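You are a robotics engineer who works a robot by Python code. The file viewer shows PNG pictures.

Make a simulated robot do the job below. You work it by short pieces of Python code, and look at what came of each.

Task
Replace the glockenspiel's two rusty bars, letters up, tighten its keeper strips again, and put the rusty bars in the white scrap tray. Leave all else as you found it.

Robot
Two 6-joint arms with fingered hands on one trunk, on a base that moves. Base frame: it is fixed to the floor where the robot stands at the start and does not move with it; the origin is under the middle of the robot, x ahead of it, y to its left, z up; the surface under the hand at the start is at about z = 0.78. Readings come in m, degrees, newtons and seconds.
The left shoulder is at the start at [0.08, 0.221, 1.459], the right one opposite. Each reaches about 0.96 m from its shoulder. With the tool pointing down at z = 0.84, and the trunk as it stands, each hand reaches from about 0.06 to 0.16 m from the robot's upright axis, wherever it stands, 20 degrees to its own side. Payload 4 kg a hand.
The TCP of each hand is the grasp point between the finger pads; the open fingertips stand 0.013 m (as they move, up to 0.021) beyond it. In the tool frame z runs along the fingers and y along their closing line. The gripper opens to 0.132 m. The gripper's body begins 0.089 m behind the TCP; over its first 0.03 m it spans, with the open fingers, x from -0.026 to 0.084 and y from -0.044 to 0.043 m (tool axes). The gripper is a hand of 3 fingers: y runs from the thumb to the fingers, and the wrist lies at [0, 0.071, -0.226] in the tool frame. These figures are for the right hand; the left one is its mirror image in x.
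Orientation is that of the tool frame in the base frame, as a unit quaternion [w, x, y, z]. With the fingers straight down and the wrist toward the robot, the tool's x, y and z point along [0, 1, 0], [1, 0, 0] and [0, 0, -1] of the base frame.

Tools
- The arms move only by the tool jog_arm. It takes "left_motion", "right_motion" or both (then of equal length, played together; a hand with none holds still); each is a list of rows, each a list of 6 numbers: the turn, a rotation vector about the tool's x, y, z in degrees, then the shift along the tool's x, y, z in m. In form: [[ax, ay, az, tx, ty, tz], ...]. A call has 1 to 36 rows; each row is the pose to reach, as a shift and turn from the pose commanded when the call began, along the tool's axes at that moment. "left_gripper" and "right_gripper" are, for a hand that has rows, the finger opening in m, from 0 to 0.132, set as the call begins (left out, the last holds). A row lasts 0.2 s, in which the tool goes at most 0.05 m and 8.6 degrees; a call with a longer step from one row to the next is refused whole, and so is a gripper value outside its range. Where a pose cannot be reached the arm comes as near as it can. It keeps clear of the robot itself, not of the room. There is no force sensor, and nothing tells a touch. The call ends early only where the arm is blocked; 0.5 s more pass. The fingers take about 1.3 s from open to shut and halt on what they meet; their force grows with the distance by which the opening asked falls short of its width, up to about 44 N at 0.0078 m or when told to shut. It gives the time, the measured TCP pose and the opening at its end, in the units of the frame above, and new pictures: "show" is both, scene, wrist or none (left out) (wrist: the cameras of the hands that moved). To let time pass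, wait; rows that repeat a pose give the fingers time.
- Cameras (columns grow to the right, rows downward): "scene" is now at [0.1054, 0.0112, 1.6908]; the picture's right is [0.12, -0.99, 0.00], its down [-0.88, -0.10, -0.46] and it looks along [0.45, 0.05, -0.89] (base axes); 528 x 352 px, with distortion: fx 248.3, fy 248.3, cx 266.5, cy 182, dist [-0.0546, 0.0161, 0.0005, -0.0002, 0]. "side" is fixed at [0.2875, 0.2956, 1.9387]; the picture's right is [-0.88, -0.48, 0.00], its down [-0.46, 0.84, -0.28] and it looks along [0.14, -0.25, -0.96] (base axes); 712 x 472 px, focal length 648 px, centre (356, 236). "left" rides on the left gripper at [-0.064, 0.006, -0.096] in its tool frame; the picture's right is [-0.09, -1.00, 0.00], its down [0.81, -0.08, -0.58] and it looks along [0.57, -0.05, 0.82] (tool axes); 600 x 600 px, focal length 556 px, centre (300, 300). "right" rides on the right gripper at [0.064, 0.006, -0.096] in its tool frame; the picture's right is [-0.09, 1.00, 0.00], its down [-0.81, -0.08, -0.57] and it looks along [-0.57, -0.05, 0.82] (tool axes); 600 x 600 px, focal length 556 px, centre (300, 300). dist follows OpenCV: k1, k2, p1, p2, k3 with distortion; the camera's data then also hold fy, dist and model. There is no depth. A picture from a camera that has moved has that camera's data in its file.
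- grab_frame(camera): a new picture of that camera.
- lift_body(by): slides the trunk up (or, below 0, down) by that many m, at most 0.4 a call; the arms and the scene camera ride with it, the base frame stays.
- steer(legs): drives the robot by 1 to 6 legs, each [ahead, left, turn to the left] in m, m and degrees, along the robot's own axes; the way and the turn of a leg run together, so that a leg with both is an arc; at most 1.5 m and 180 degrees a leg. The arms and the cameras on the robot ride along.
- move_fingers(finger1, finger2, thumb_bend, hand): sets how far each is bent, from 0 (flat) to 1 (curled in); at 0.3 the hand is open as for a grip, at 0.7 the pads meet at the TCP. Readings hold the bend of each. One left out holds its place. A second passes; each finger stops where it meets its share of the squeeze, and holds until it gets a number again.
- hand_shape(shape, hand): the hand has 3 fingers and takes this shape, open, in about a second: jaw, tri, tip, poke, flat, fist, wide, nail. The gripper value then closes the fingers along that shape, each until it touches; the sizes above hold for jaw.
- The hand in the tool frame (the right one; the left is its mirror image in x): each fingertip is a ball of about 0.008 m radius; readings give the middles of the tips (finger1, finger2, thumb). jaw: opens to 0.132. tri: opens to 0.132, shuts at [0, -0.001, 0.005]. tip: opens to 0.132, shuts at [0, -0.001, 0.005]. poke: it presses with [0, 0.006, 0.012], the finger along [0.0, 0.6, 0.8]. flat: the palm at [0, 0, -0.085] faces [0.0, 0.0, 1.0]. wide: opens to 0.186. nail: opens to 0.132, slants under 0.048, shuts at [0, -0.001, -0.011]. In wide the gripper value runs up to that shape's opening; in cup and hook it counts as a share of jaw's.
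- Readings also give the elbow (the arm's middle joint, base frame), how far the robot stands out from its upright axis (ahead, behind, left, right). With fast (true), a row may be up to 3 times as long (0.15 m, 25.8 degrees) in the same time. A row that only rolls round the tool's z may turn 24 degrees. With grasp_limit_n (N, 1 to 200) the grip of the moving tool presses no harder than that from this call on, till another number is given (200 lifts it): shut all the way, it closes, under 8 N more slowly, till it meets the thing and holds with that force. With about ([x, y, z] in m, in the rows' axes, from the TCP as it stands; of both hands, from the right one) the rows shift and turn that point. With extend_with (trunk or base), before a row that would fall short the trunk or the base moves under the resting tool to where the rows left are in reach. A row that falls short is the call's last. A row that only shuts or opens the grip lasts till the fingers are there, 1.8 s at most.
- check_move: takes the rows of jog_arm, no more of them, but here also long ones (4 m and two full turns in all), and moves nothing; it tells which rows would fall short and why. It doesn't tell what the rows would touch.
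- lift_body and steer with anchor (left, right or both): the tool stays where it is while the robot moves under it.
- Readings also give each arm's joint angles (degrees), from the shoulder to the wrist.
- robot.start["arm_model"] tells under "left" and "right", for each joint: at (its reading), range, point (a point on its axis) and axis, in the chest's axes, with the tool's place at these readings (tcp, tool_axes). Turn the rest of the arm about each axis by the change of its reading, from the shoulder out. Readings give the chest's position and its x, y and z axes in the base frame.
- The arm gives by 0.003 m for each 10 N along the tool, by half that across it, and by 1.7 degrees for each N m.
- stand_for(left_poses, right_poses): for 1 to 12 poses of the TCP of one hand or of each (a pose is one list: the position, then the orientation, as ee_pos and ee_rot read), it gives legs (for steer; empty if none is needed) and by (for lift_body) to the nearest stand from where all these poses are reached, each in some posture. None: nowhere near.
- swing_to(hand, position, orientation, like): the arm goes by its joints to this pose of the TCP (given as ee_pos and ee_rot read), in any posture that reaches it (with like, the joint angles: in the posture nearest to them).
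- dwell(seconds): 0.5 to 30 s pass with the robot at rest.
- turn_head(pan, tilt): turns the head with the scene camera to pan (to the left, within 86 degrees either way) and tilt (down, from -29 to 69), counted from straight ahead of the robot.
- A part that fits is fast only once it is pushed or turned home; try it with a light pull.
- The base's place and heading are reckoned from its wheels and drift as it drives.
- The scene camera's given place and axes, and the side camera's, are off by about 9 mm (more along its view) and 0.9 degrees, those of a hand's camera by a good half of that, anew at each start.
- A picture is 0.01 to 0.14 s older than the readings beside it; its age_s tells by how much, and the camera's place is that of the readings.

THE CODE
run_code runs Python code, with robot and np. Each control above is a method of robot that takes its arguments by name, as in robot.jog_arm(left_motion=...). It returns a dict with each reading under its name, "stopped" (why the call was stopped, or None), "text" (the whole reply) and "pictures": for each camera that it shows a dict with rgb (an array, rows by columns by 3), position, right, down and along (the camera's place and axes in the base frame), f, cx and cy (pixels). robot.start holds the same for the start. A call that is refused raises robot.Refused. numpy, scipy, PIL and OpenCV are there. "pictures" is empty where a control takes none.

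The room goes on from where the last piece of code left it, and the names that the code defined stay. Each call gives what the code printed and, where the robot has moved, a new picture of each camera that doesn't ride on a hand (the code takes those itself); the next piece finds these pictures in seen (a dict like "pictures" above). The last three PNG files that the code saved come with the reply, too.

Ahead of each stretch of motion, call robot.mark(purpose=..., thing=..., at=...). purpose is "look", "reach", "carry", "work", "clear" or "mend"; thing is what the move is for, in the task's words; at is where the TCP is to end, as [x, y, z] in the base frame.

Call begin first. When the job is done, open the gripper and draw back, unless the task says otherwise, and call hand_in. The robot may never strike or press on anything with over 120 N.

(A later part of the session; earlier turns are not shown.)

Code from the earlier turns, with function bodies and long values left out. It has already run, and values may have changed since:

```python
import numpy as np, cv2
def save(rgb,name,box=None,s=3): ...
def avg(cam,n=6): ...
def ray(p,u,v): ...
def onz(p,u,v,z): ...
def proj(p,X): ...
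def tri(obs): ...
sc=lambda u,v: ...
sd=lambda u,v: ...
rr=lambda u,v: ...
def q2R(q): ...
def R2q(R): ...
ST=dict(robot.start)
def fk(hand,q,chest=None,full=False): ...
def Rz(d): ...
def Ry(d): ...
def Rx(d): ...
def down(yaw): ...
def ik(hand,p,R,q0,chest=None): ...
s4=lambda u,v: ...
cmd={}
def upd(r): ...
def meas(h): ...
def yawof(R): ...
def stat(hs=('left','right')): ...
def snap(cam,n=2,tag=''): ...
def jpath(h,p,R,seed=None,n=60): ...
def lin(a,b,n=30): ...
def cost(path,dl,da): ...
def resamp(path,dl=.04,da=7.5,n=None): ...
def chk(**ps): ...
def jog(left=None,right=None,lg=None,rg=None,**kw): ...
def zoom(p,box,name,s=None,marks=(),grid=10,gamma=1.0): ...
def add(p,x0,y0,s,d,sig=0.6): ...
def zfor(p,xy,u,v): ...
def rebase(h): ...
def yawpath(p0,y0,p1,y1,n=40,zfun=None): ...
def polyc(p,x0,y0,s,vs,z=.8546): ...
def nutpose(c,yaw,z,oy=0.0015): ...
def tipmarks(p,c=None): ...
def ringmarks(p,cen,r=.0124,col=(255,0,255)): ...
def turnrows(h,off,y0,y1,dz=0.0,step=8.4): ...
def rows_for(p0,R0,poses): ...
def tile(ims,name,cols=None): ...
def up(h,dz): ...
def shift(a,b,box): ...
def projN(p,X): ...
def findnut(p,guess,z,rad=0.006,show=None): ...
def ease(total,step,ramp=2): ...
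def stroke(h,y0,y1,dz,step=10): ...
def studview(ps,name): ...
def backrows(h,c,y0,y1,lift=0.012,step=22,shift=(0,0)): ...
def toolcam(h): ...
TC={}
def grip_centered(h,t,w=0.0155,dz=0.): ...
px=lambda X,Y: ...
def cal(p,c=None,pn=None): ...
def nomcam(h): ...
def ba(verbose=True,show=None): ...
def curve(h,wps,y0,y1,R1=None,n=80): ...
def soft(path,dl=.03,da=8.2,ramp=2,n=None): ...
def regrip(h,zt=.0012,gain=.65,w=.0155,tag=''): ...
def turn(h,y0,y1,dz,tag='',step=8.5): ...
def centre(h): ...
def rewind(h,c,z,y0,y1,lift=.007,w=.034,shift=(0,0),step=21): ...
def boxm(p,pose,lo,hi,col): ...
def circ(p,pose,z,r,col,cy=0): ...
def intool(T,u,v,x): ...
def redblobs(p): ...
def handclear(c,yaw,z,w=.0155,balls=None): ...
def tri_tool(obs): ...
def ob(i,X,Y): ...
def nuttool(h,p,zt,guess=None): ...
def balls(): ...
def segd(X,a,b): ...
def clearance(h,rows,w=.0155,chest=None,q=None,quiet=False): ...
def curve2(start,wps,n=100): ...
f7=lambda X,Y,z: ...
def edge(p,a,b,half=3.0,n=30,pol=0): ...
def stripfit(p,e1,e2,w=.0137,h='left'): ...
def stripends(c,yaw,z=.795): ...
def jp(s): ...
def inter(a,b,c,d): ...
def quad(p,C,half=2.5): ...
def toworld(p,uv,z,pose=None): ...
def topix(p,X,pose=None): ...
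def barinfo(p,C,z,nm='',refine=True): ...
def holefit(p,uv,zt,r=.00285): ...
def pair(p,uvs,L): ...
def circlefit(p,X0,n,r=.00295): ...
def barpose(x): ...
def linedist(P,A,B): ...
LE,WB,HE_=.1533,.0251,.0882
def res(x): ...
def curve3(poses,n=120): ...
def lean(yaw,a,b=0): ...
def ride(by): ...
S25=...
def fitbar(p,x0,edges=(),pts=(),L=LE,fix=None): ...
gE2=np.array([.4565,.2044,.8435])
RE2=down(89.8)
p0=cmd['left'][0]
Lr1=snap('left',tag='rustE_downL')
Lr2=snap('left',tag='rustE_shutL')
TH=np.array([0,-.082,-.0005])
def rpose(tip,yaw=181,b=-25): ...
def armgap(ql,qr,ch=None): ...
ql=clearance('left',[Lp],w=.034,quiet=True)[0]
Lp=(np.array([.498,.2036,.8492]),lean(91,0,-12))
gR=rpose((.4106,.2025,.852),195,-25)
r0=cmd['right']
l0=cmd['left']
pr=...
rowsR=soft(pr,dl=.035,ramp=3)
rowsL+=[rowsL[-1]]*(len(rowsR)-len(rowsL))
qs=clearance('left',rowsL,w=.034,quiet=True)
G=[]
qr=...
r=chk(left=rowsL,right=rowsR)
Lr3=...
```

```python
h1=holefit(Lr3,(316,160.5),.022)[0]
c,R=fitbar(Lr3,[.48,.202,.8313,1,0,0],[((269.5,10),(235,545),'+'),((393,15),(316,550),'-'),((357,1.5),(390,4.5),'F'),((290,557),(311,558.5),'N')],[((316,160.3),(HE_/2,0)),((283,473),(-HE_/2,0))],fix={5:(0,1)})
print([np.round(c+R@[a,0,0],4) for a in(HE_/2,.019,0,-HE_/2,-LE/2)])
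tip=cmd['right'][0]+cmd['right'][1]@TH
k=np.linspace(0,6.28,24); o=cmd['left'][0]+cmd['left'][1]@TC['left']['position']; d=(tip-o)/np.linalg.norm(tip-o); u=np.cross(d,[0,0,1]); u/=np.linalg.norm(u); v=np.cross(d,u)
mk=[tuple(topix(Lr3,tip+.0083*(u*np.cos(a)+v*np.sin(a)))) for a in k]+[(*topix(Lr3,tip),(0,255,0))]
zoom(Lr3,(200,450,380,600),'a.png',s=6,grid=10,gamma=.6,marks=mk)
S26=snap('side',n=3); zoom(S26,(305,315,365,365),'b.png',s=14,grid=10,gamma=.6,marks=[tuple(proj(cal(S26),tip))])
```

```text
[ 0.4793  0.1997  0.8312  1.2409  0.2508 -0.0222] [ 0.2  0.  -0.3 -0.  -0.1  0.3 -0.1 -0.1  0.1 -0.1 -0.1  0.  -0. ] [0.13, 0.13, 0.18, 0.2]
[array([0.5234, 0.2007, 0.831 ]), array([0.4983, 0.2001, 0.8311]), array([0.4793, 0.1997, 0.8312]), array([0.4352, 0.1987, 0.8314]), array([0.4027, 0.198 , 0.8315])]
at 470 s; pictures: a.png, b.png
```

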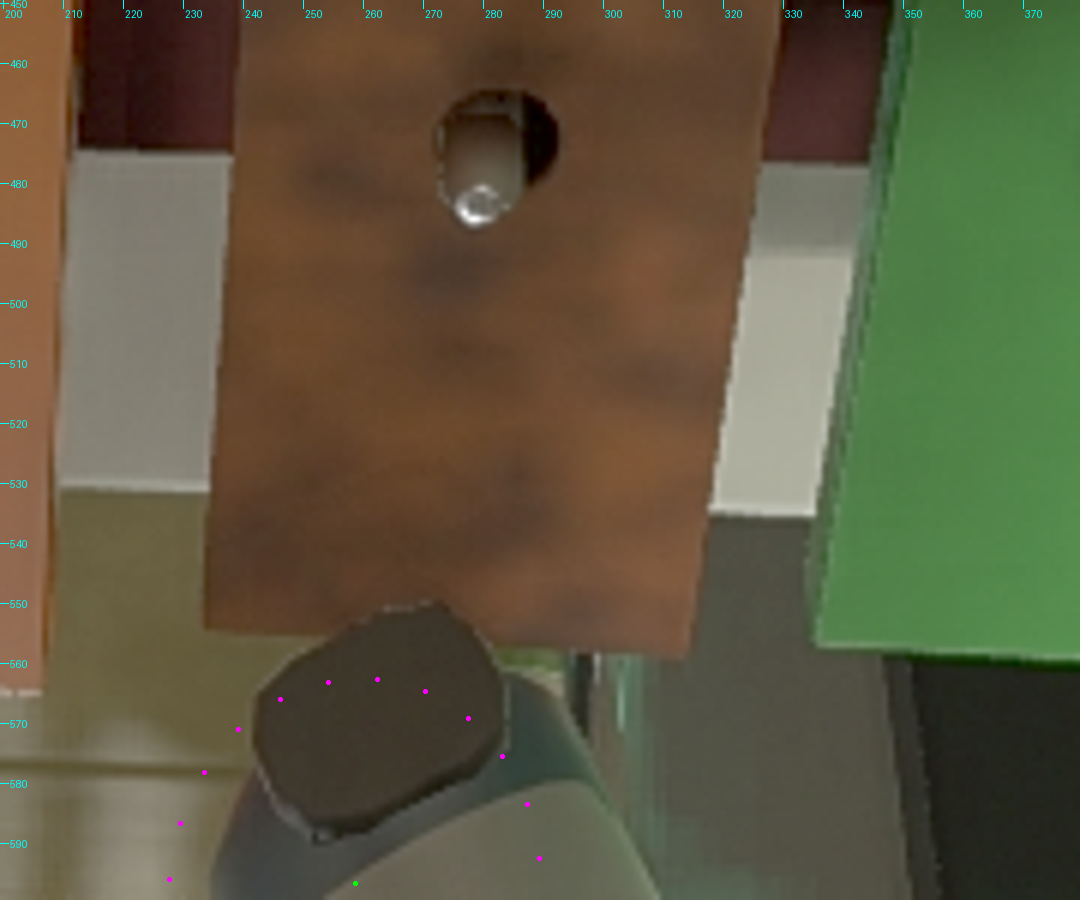

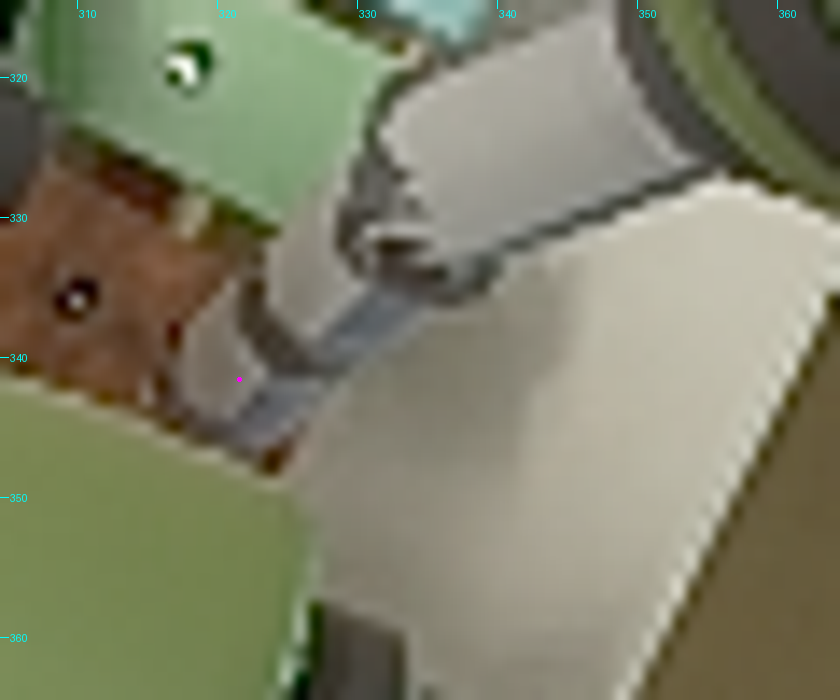

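```python
Lp=(np.array([.498,.2011,.8492]),lean(91.2,0,-12))
robot.mark(purpose='work',thing='rusty E bar: press its near end so the far half rises',at=rpose((.4106,.2005,.835),195,-25)[0].tolist())
rowsR=[rpose((.4106,y,z),195,-25) for y,z in((.2012,.848),(.2005,.843),(.2005,.840),(.2005,.838),(.2005,.8365),(.2005,.8355))]
l0=cmd['left']
jog(left=[((l0[0]+Lp[0])/2,Lp[1]),Lp],right=rowsR); stat()
Lr4=snap('left',n=3,tag='seesaw1')
zoom(Lr4,(0,0,600,600),'a.png',s=2,grid=50,gamma=.7)
```

```text
left p [0.4961 0.2029 0.8501] yaw 91.1 z [ 0.2128  0.0079 -0.9771] w 0.035 bend [0.6, 0.6, 0.59] q [7.8, -1.7, 0.0, 104.3, 41.0, -94.6, 85.0]
    meas-cmd mm [-1.9  1.8  0.9] deg [ 0.2 -0.3 -0.1]
right p [0.3313 0.1801 0.8366] yaw -164.9 z [-0.1036  0.4107 -0.9058] w 0.1468 bend [0.24, 0.24, 0.31] q [-54.5, -4.1, 0.0, 102.1, -11.7, -52.8, -128.1]
    meas-cmd mm [-0.   0.6  1.6] deg [ 0.2 -0.4  0.1]
t 471.6 chest [0.002, 0.0016, 1.4094] base [0.0001, -0.0014, -0.0]
at 472 s; pictures: scene, side, a.png
```

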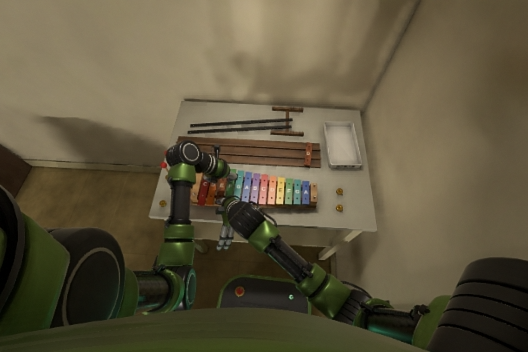

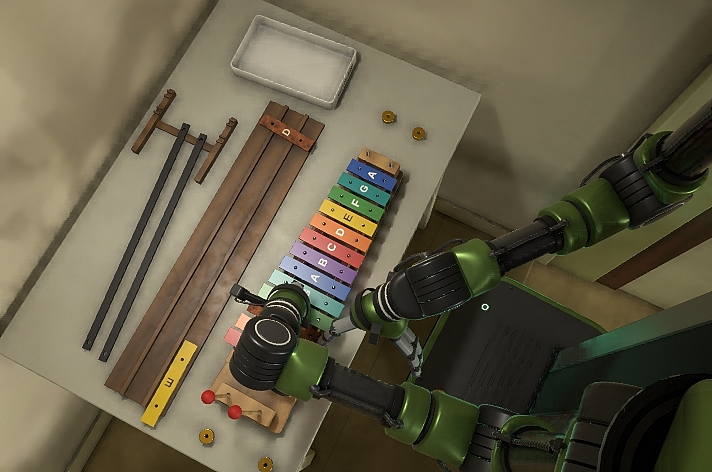

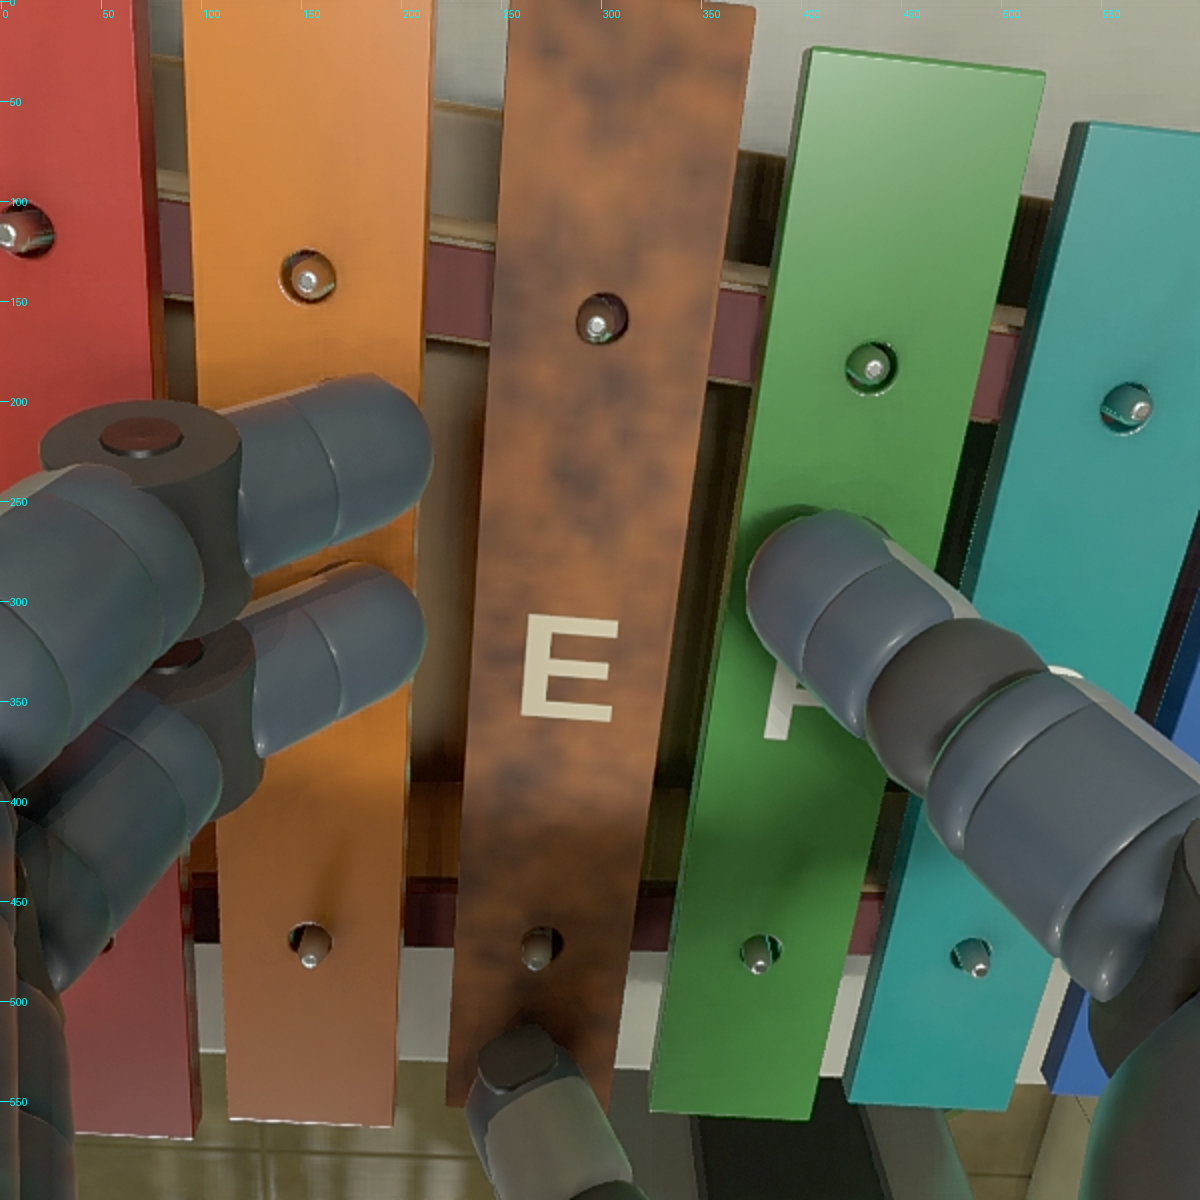

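```python
c,R=fitbar(Lr4,[.48,.202,.8313,1,0,0],[((253.5,10),(224,545),'+'),((376.5,15),(307,530),'-'),((355,1.5),(375,3.5),'F')],[(holefit(Lr4,(301,159),.022)[0],(HE_/2,0)),((271,471.5),(-HE_/2,0))],fix={5:(0,1)})
print([np.round(c+R@[a,0,0],4) for a in(HE_/2,.019,0,-HE_/2,-LE/2)])
tip2=cmd['right'][0]+cmd['right'][1]@TH
print('predicted tip px',topix(Lr3,tip),topix(Lr4,tip2),ST['right_fingertips'],ST['left_fingertips'])
mk=[tuple(topix(Lr4,tip2+.0083*(u*np.cos(a)+v*np.sin(a)))) for a in k]+[(*topix(Lr4,tip2),(0,255,0))]
zoom(Lr4,(190,450,370,600),'a.png',s=6,grid=10,gamma=.6,marks=mk)
print(shift(Lr3,Lr4,(245,560,280,595)))
```

```text
[ 0.4792  0.2005  0.8309  1.4287  0.1796 -0.0428] [ 0.4 -0.2 -0.1  0.1 -0.3  0.2  0.  -0.2  0.  -0.2 -0. ] [0.16, 0.16, 0.17]
[array([0.5233, 0.2016, 0.8307]), array([0.4982, 0.201 , 0.8308]), array([0.4792, 0.2005, 0.8309]), array([0.4351, 0.1994, 0.831 ]), array([0.4026, 0.1986, 0.8311])]
predicted tip px [258.7516 596.7562] [258.4394 547.3199] [[0.0116, 0.0804, 0.0024], [-0.0119, 0.0808, 0.002], [0.0002, -0.0826, -0.0018]] [[-0.0114, 0.0257, 0.005], [0.0116, 0.0249, 0.0047], [-0.0001, -0.0269, 0.0041]]
(array([13.88, -9.05]), 0.629)
at 472 s; pictures: a.png
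```

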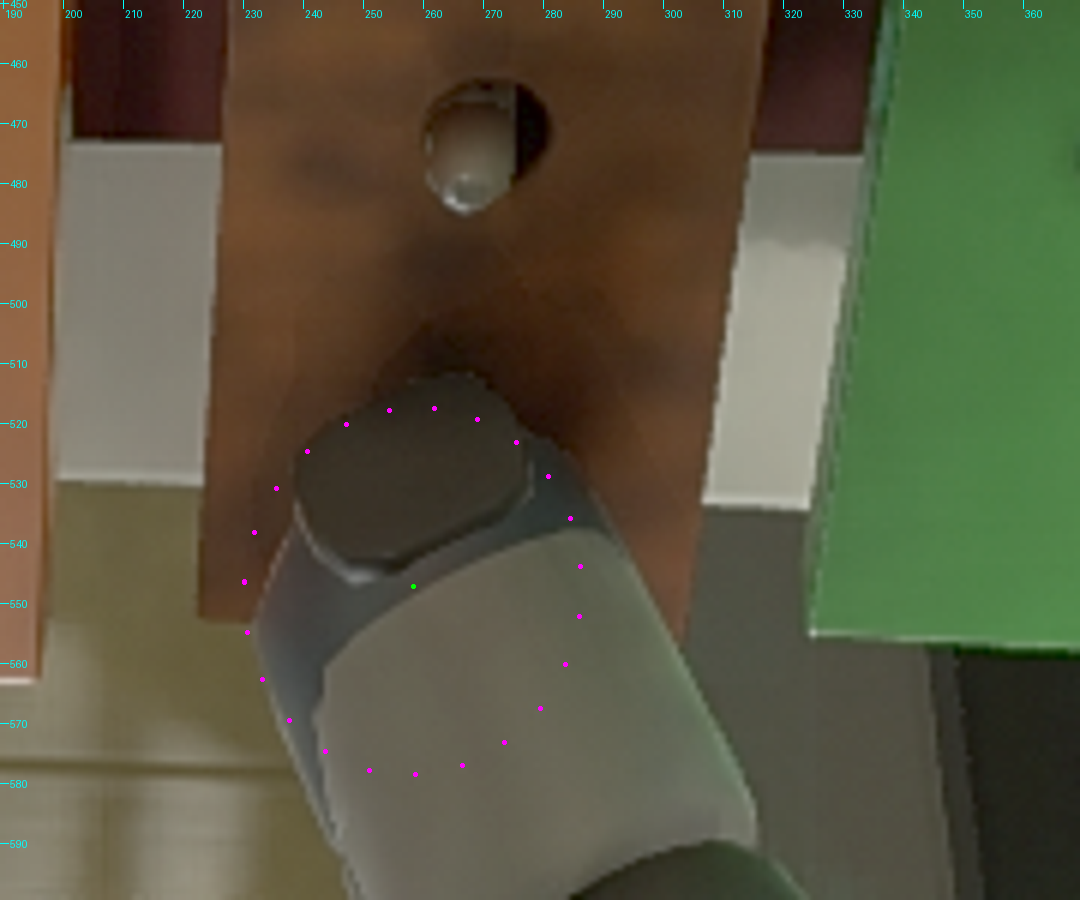

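```python
for uv in((266,512),(258,514),(275,522),(281,524)): print(uv,np.round(toworld(Lr4,uv,.8312),4))
for uv in((212,472.5),(212,443),(320,476)): print('felt',uv,np.round(toworld(Lr4,uv,.8262),4))
print('pins',np.round(toworld(Lr4,(267,481),.835),4),np.round(toworld(Lr4,(298.5,162),.835),4))
```

```text
(266, 512) [0.4202 0.1993 0.8312]
(258, 514) [0.4192 0.2016 0.8312]
(275, 522) [0.4166 0.1963 0.8312]
(281, 524) [0.416  0.1944 0.8312]
felt (212, 472.5) [0.4289 0.2164 0.8262]
felt (212, 443) [0.4396 0.2171 0.8262]
felt (320, 476) [0.4309 0.1843 0.8262]
pins [0.4351 0.2004 0.835 ] [0.5232 0.2023 0.835 ]
at 472 s; pictures: none, as the robot has not moved
```

```python
Lp=(np.array([.498,.2016,.8502]),lean(91.3,0,-12))
rowsR=[rpose((x,.2005,z),195,-25) for x,z in((.410,.8385),(.406,.8405),(.401,.8402),(.3998,.838),(.3995,.8358),(.3992,.834),(.399,.8325))]
jog(left=[Lp],right=rowsR); stat(); print(ST['right_fingertips'])
Lr5=snap('left',n=3,tag='seesaw2')
zoom(Lr5,(0,0,600,600),'a.png',s=2,grid=50,gamma=.7)
```

```text
left p [0.4953 0.2026 0.8494] yaw 91.1 z [ 0.2128  0.0079 -0.9771] w 0.035 bend [0.6, 0.6, 0.59] q [7.9, -1.7, 0.0, 104.4, 41.0, -94.7, 85.0]
    meas-cmd mm [-2.7  1.  -0.8] deg [ 0.2 -0.3 -0.2]
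right p [0.32   0.1793 0.8352] yaw -165.0 z [-0.107   0.4091 -0.9062] w 0.144 bend [0.24, 0.24, 0.3] q [-56.0, -4.9, 0.0, 102.5, -13.1, -52.8, -126.2]
    meas-cmd mm [ 0.3 -0.2  3.2] deg [ 0.1 -0.2  0. ]
t 473.3 chest [0.0021, 0.0016, 1.4094] base [0.0001, -0.0014, -0.0]
[[0.0116, 0.0804, 0.0024], [-0.0119, 0.0808, 0.002], [-0.0002, -0.0819, -0.0008]]
at 473 s; pictures: scene, side, a.png
```

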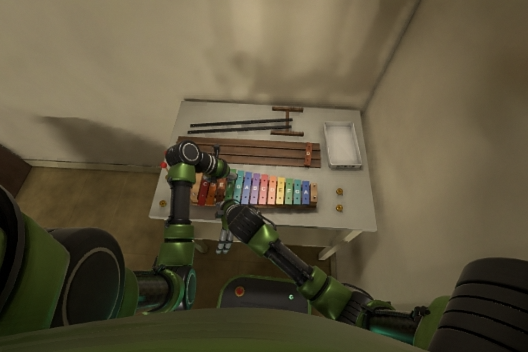

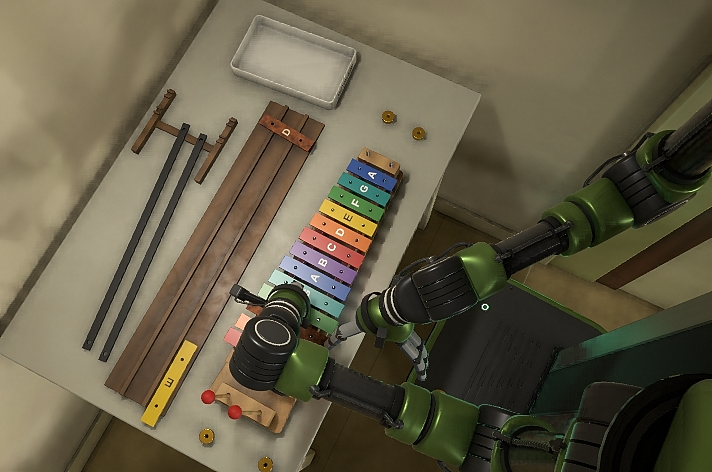

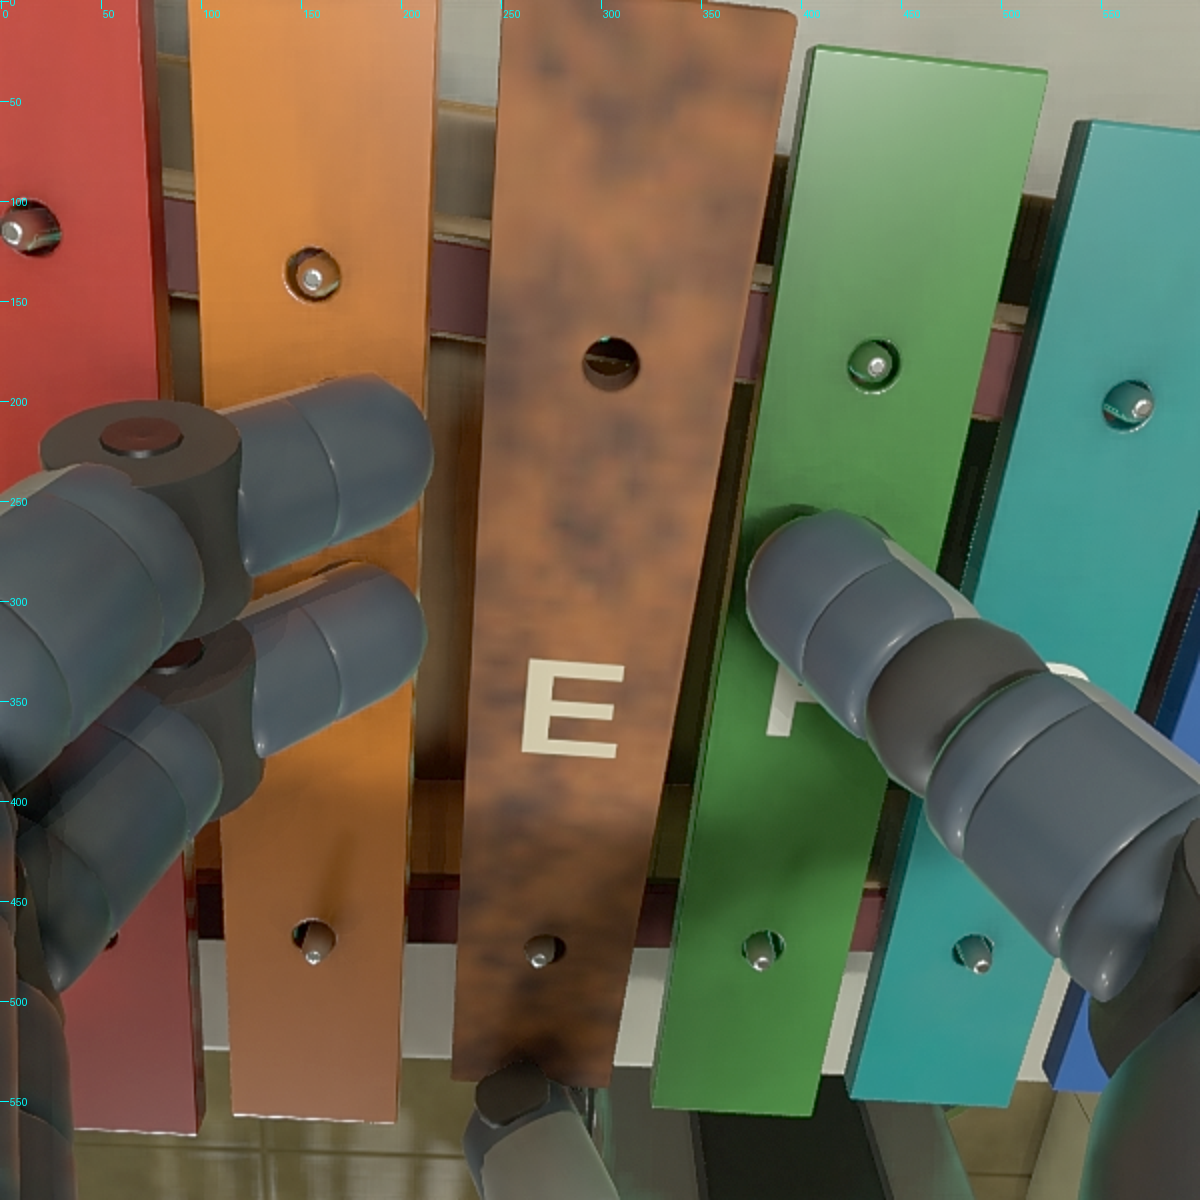

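```python
c,R=fitbar(Lr5,[.48,.201,.838,1,-8,0],[((250,10),(226.5,530),'+'),((396,20),(305,535),'-'),((350,2),(390,6),'F'),((280,542),(301,543.5),'N')],[(holefit(Lr5,(305.5,181.5),.008)[0],(HE_/2,0)),((272.5,474.5),(-HE_/2,0))],fix={5:(0,1)})
print([np.round(c+R@[a,0,0],4) for a in(HE_/2,.019,0,-HE_/2,-LE/2)])
p,Rh=cmd['left']; ct=Rh.T@(c-p); ax=Rh.T@R[:,0]
for x in(-.012,0,.012): t=(x-ct[0])/ax[0]; print('top of bar in tool at x',x,np.round((ct+ax*t)*1000,1),'along',round(t*1000,1))
print(np.round(toworld(Lr5,(262,531.5),.8275),4))
```

```text
[  0.4781   0.2005   0.8405   1.4638 -10.2272   0.2343] [ 0.1 -0.6 -0.2 -0.3 -0.7  0.2  0.6  0.1  0.  -0.5 -0.2 -0.   0.2] [0.24, 0.12, 0.1, 0.19]
[array([0.5215, 0.2016, 0.8483]), array([0.4968, 0.2009, 0.8438]), array([0.4781, 0.2005, 0.8405]), array([0.4347, 0.1994, 0.8326]), array([0.4027, 0.1985, 0.8269])]
top of bar in tool at x -0.012 [-12.   -0.6   6.4] along 33.5
top of bar in tool at x 0 [ 0.  -0.6  6.1] along 21.5
top of bar in tool at x 0.012 [12.  -0.7  5.7] along 9.5
[0.4076 0.1998 0.8275]
at 473 s; pictures: none, as the robot has not moved
```

```python
jog(right=[rpose((x,.2005,z),195,-25) for x,z in((.3994,.8318),(.3997,.8311))]); stat(('right',))
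Lr6=snap('left',n=3,tag='seesaw3')
def showbar(c,R,h='left'):
    p,Rh=cmd[h]; ct=Rh.T@(c-p); ax=Rh.T@R[:,0]
    for x in(-.012,0,.012): t=(x-ct[0])/ax[0]; print('top of bar in tool at x',x,np.round((ct+ax*t)*1000,1),'along',round(t*1000,1))
zoom(Lr6,(150,0,450,600),'a.png',s=2,grid=50,gamma=.7)
hh=holefit(Lr6,(306,187),.004); print(hh)
c,R=fitbar(Lr6,[.478,.2005,.842,1.4,-12,0],[((249,10),(227,525),'+'),((399,25),(305,530),'-')],[(hh[0],(HE_/2,0)),((272.5,475),(-HE_/2,0))],fix={5:(0,1)}); showbar(c,R)
```

```text
right p [0.3207 0.1796 0.833 ] yaw -165.0 z [-0.1022  0.4126 -0.9052] w 0.144 bend [0.24, 0.24, 0.3] q [-56.1, -5.0, 0.0, 102.3, -13.2, -52.4, -126.1]
    meas-cmd mm [0.3 0.1 2.4] deg [ 0.3 -0.5  0. ]
t 474.0 chest [0.002, 0.0017, 1.4094] base [0.0001, -0.0014, -0.0]
(array([307.2935, 190.5705]), np.float64(0.002912628342514785))
[  0.4769   0.2002   0.8408   1.2986 -11.6946   0.0565] [-0.6 -0.1 -0.   0.1  0.2  0.5  0.2 -0.3  0.1] [0.2, 0.46]
top of bar in tool at x -0.012 [-12.   -0.9   5. ] along 34.6
top of bar in tool at x 0 [ 0.  -0.9  4.9] along 22.6
top of bar in tool at x 0.012 [12.  -0.9  4.9] along 10.6
at 474 s; pictures: scene, side, a.png
```

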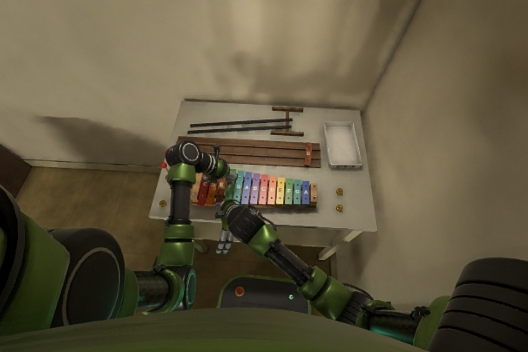

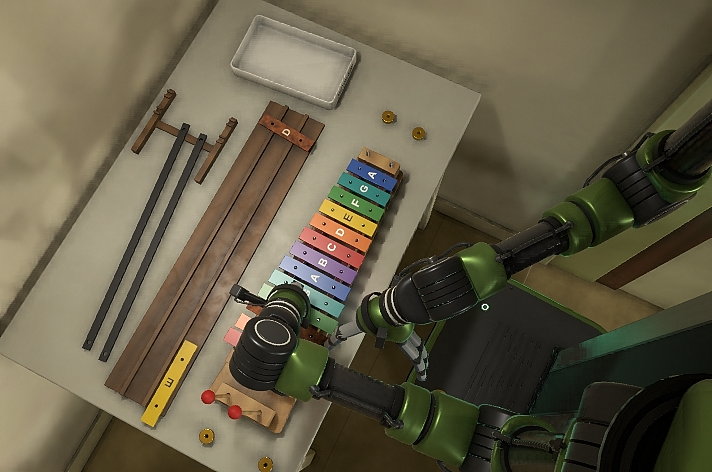

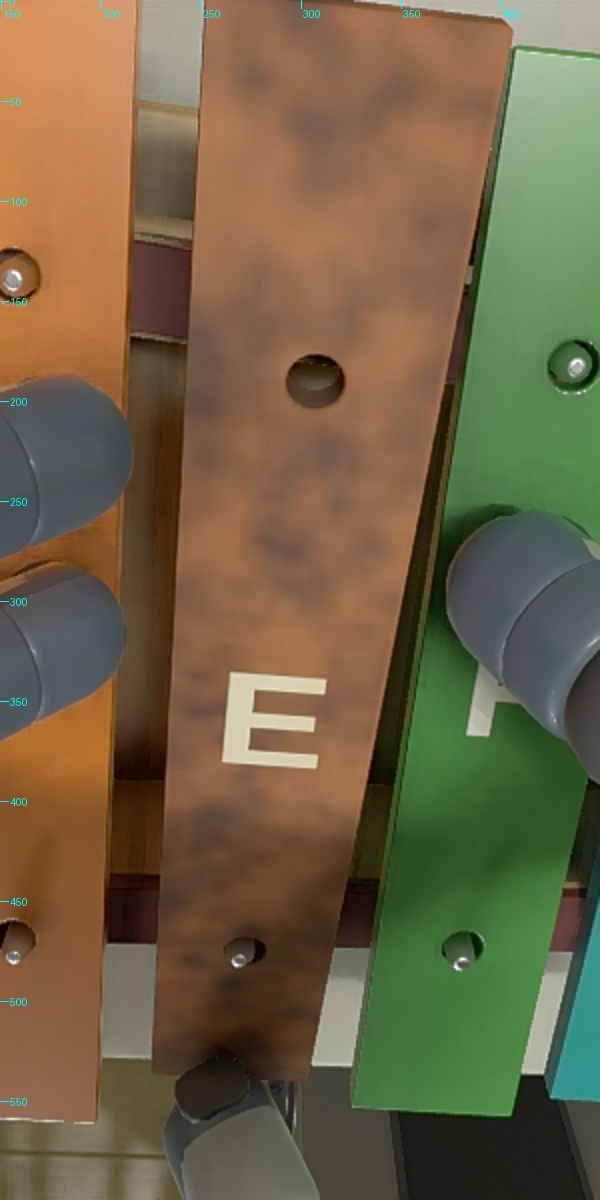

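```python
Lp=(np.array([.499,.2016,.8497]),lean(91.3,0,-12))
jog(left=[Lp],right=[rpose((x,.2005,z),195,-25) for x,z in((.4,.8305),(.4002,.8301))])
Lr7=snap('left',n=3,tag='seesaw4')
hh=holefit(Lr7,(308,200),.003); print(hh)
c,R=fitbar(Lr7,[.478,.2005,.842,1.4,-13,0],[((249,25),(227,520),'+'),((404,45),(305,525),'-')],[(hh[0],(HE_/2,0))],fix={5:(0,1)}); showbar(c,R)
zoom(Lr7,(150,0,450,600),'a.png',s=2,grid=50,gamma=.7,marks=[tuple(hh[0])])
```

```text
(array([309.6805, 201.127 ]), np.float64(0.002991229082281293))
[  0.477    0.1998   0.8422   1.2241 -13.769    0.1326] [-0.9 -0.1  0.3  0.2  0.3  0.2  0.1] [0.31, 0.39]
top of bar in tool at x -0.012 [-12.   -1.3   1.6] along 35.1
top of bar in tool at x 0 [ 0.  -1.3  2. ] along 23.1
top of bar in tool at x 0.012 [12.  -1.3  2.4] along 11.1
at 475 s; pictures: scene, side, a.png
```

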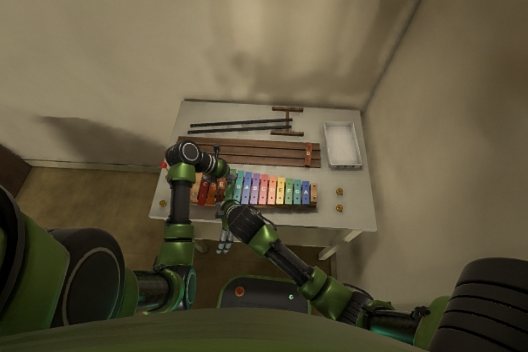

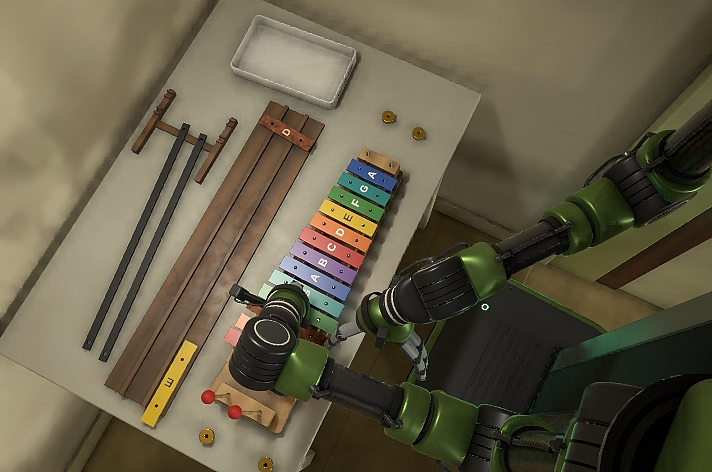

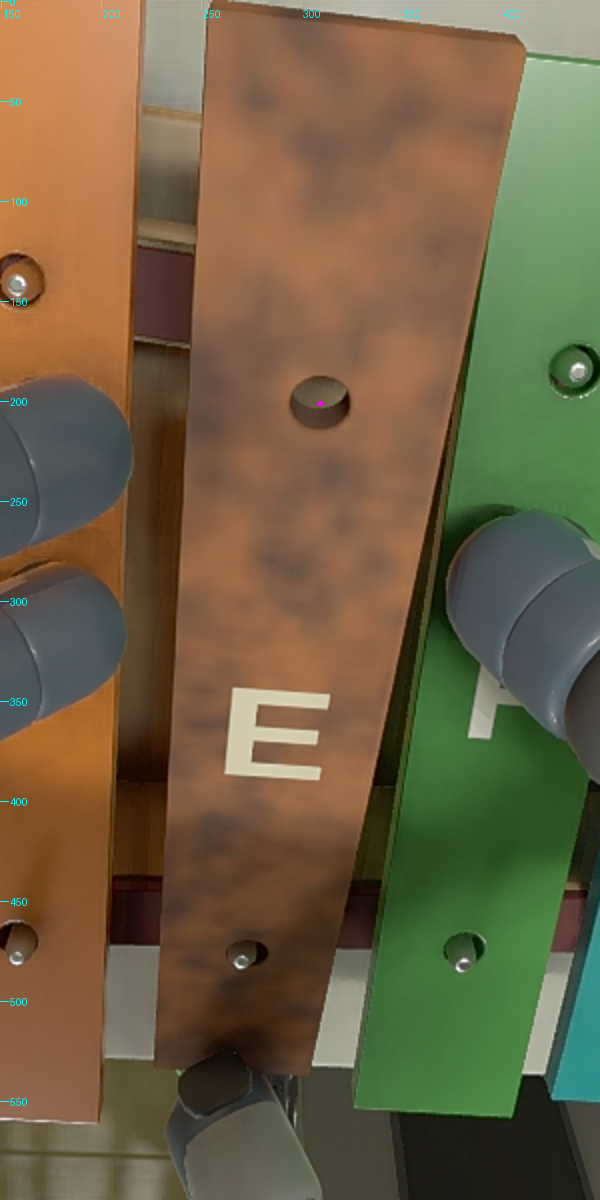

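```python
robot.mark(purpose='reach',thing='rusty E bar: grip across its width',at=Lp[0].tolist())
jog(left=[Lp]*4,lg=.018); stat(('left',)); print(ST['left_fingertips'])
Lr8=snap('left',n=3,tag='seesaw_grip')
hh=holefit(Lr8,(309,200),.002); print(hh)
c,R=fitbar(Lr8,[.478,.2005,.842,1.4,-13,0],[((251,25),(245,180),'+'),((233,380),(228,520),'+'),((406,45),(368,235),'-'),((334,400),(305,525),'-')],[(hh[0],(HE_/2,0))],fix={5:(0,1)}); showbar(c,R)
zoom(Lr8,(150,0,450,600),'a.png',s=2,grid=50,gamma=.7,marks=[tuple(hh[0])])
```

```text
left p [0.498  0.2031 0.846 ] yaw 91.4 z [ 0.2089  0.0065 -0.9779] w 0.0149 bend [0.68, 0.66, 0.66] q [8.0, -1.6, 0.0, 103.7, 41.1, -94.2, 85.0]
    meas-cmd mm [-1.   1.5 -3.7] deg [ 0.1 -0.1  0.1]
t 476.6 chest [0.0038, 0.001, 1.4097] base [0.0002, -0.0014, -0.0]
[[-0.0122, 0.0127, 0.0039], [0.0119, 0.015, 0.0049], [0.0001, -0.0126, 0.0023]]
(array([304.8237, 202.1759]), np.float64(0.0028423134767833823))
[  0.477    0.2      0.843    1.2051 -14.1124  -0.4639] [ 3.1  0.4  0.7 -2.4  0.1  0.2  0.2 -3.   2.3 -1.  -0.5] [1.62, 1.73, 0.61, 0.41]
top of bar in tool at x -0.012 [-12.   -1.1   0.7] along 35.0
top of bar in tool at x 0 [ 0.  -1.1  1.1] along 23.0
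top of bar in tool at x 0.012 [12.  -1.1  1.6] along 11.0
at 477 s; pictures: scene, side, a.png
```

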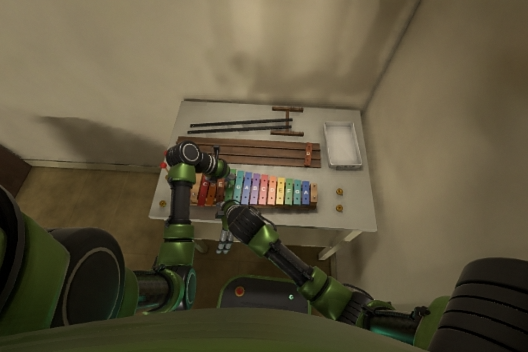

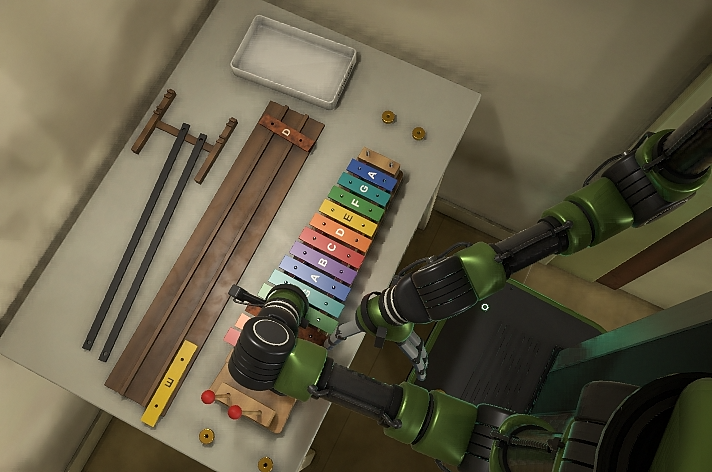

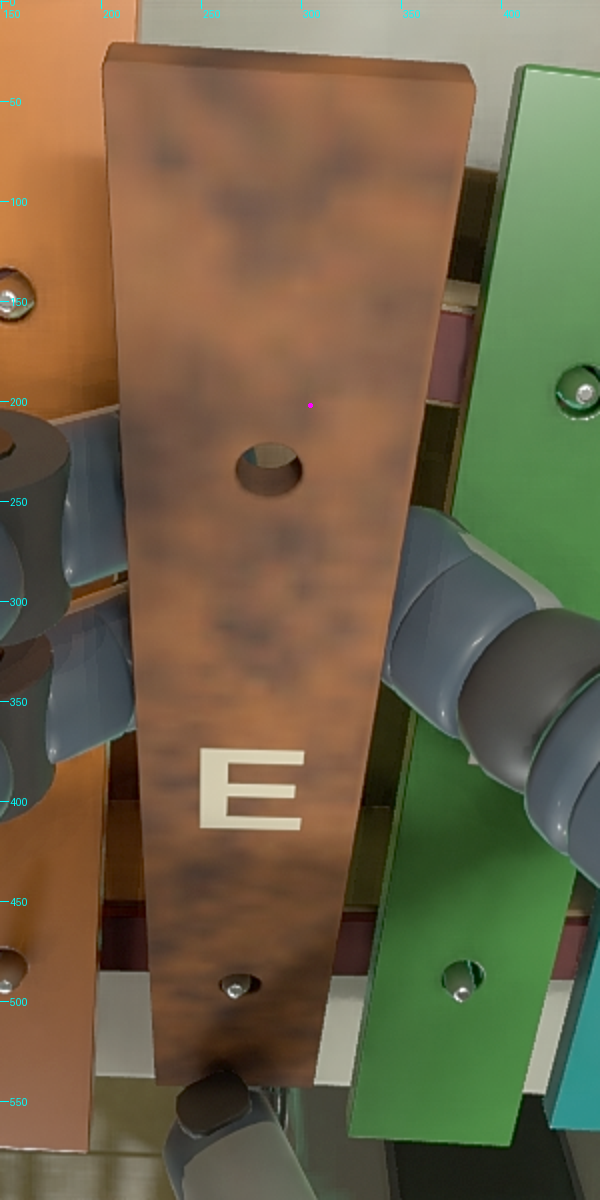

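```python
def onx(c,u,v,x):
    o,d=ray(c,u,v); return o+d*(x-o[0])/d[0]
mk=[]
for t in Lr7['tips']:
    c_=TC['left']; o=c_['position']; d=(t-o)/np.linalg.norm(t-o); u=np.cross(d,[0,1,0]); u/=np.linalg.norm(u); v=np.cross(d,u)
    mk+=[tuple(proj(c_,t+.008*(u*np.cos(a)+v*np.sin(a)))) for a in k]+[(*proj(c_,t),(0,255,0))]
print(Lr7['tips'])
zoom(Lr7,(60,160,500,420),'a.png',s=4,grid=20,gamma=.6,marks=mk)
hh=holefit(Lr8,(284,234),-.005); print(hh)
c,R=fitbar(Lr8,[.478,.2005,.844,3,-17,0],[((202,40),(210,190),'+'),((219,380),(227,535),'+'),((385,50),(356,240),'-'),((333,370),(307,535),'-'),((210,29),(378,42),'F')],[(hh[0],(HE_/2,0))],fix={5:(0,.3)}); showbar(c,R)
```

```text
[[-0.0114  0.0257  0.005 ]
 [ 0.0116  0.0249  0.0047]
 [-0.0001 -0.0269  0.0041]]
(array([284.1653, 234.948 ]), np.float64(0.0030964045596874505))
[  0.475    0.2024   0.8515   3.6976 -19.4005   1.1059] [ 0.1 -0.1  0.4 -0.7  0.1  0.1 -0.   0.1  0.   0.   0.1 -0.1  0.3] [0.32, 0.14, 0.19, 0.1, 0.15]
top of bar in tool at x -0.012 [-12.    2.8 -11.3] along 35.4
top of bar in tool at x 0 [ 0.   2.3 -9.7] along 23.3
top of bar in tool at x 0.012 [12.   1.8 -8.2] along 11.2
at 477 s; pictures: a.png
```

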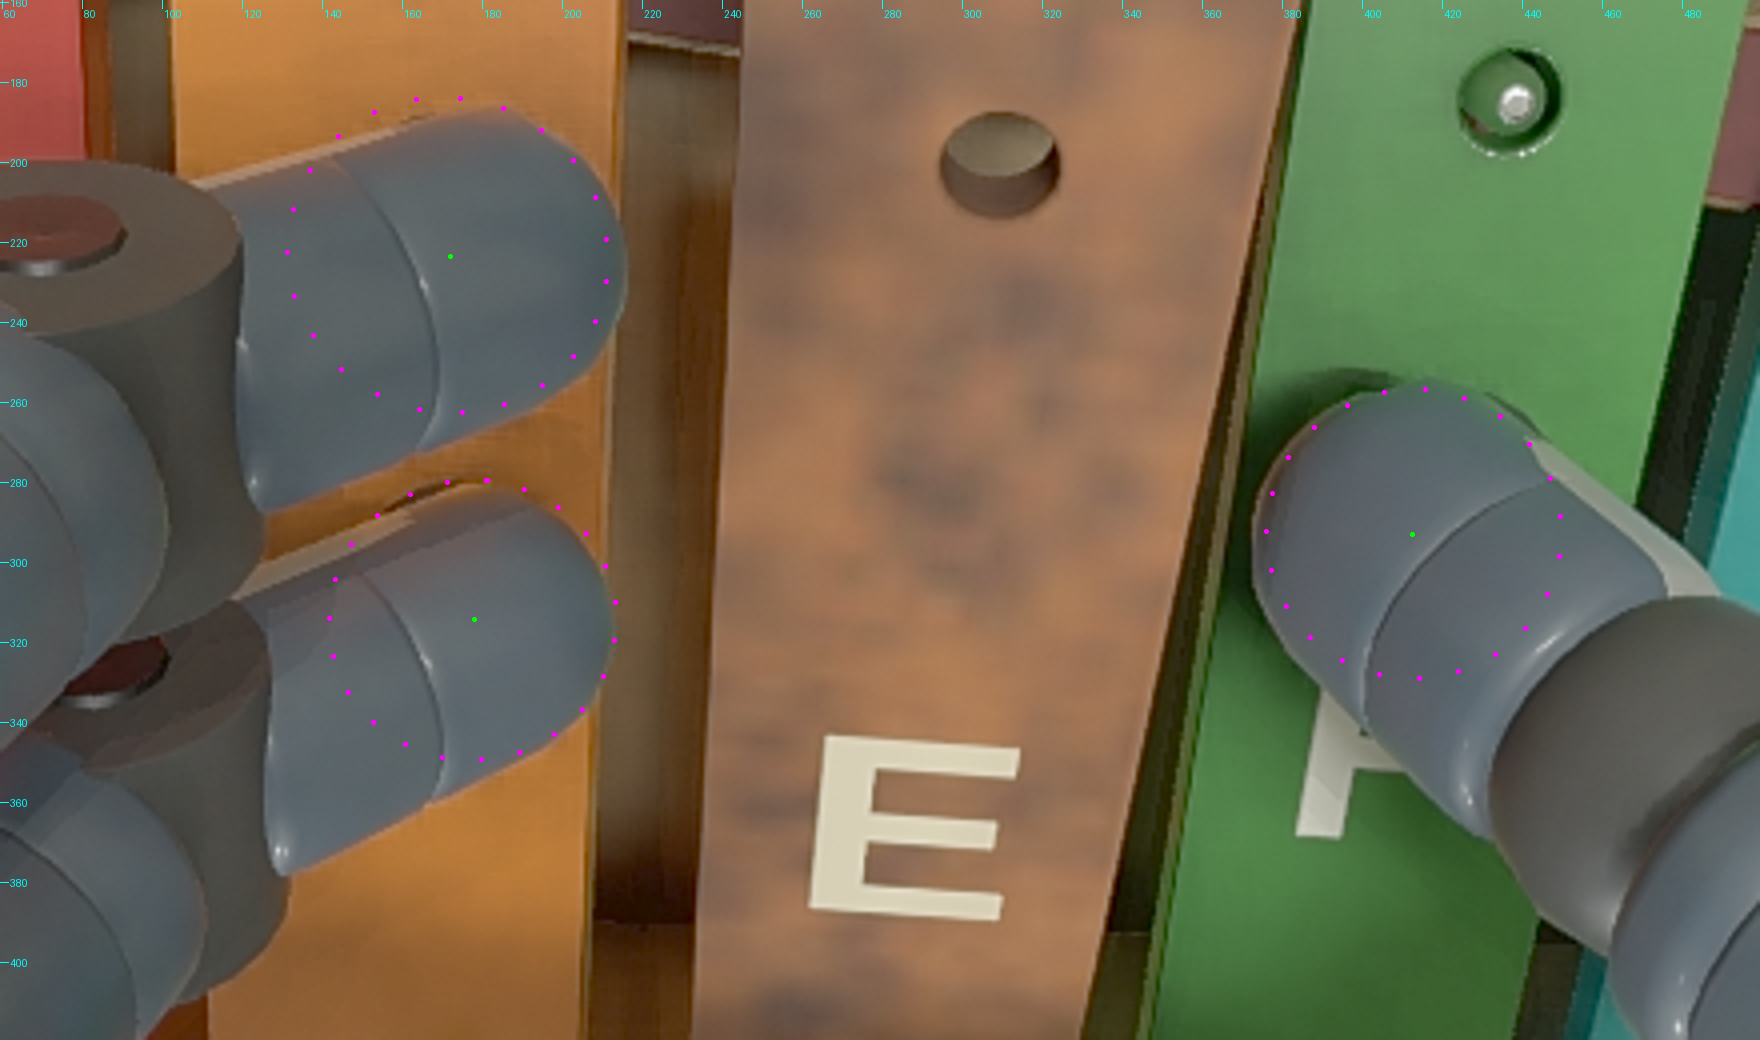

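```python
robot.mark(purpose='mend',thing='rusty E bar: left tips slid under it, grip anew a little higher',at=(Lp[0]+[0,0,.002]).tolist())
Lp=(np.array([.4986,.2020,.8515]),lean(91.5,0,-12))
jog(left=[cmd['left'],Lp,Lp],lg=.035); stat(); print(ST['left_fingertips'])
Lr9=snap('left',n=3,tag='seesaw5')
zoom(Lr9,(100,0,500,600),'a.png',s=2,grid=50,gamma=.7)
```

```text
left p [0.4964 0.2028 0.8504] yaw 91.4 z [ 0.2108  0.0085 -0.9775] w 0.0375 bend [0.59, 0.59, 0.59] q [7.9, -1.5, 0.0, 104.4, 41.0, -94.7, 85.6]
    meas-cmd mm [-2.2  0.8 -1.1] deg [ 0.2 -0.2 -0.1]
right p [0.322  0.1804 0.8321] yaw -164.8 z [-0.1013  0.4113 -0.9059] w 0.1474 bend [0.24, 0.24, 0.31] q [-55.9, -5.0, 0.0, 101.9, -13.1, -52.0, -126.3]
    meas-cmd mm [1.1 0.9 2.5] deg [ 0.2 -0.6  0.2]
t 478.2 chest [0.0009, 0.0003, 1.409] base [0.0001, -0.0014, -0.0]
[[-0.0118, 0.0253, 0.0053], [0.0116, 0.0261, 0.0057], [0.0, -0.0273, 0.0037]]
at 478 s; pictures: scene, side, a.png
```

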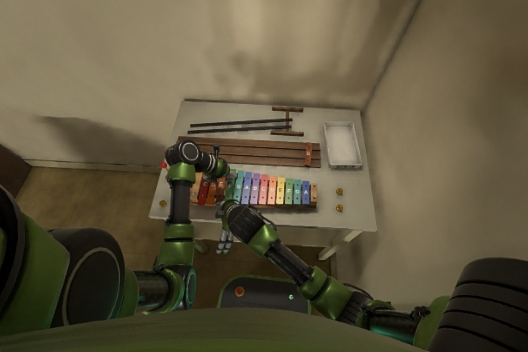

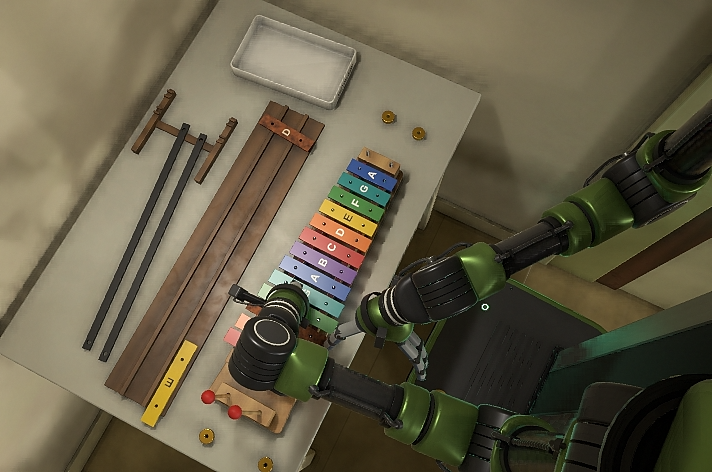

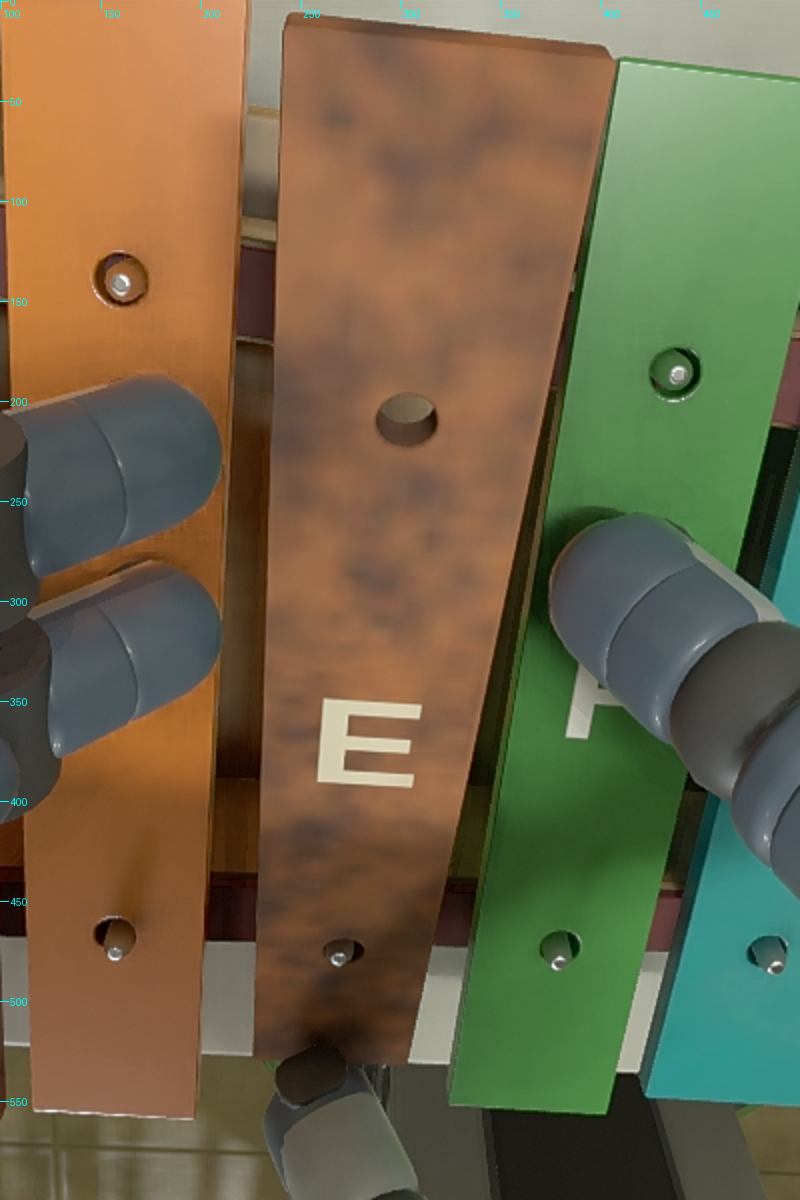

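```python
hh=holefit(Lr9,(303,209),.001); print(hh)
c,R=fitbar(Lr9,[.478,.2005,.844,2,-15,0],[((241,25),(227,520),'+'),((404,45),(304,522),'-'),((250,16),(400,30),'F')],[(hh[0],(HE_/2,0))],fix={5:(0,.3)}); showbar(c,R)
print([np.round(c+R@[a,0,0],4) for a in(HE_/2,0,-HE_/2,-LE/2)])
print(shift(S25,snap('side'),(340,145,400,200)))
```

```text
(array([302.9218, 209.8434]), np.float64(0.003007068546290255))
[  0.4764   0.201    0.8458   1.7887 -16.8968   1.4059] [ 0.2  0.2  0.   0.2 -0.2 -0.1  0.3 -0.2  0.4] [0.22, 0.11, 0.1]
top of bar in tool at x -0.012 [-12.   -0.3  -2.1] along 35.1
top of bar in tool at x 0 [ 0.  -0.3 -1. ] along 23.0
top of bar in tool at x 0.012 [12.  -0.4 -0. ] along 11.0
[array([0.5185, 0.2023, 0.8586]), array([0.4764, 0.201 , 0.8458]), array([0.4342, 0.1997, 0.833 ]), array([0.4031, 0.1987, 0.8235])]
(array([-0.03, -0.01]), 0.999)
at 478 s; pictures: none, as the robot has not moved
```

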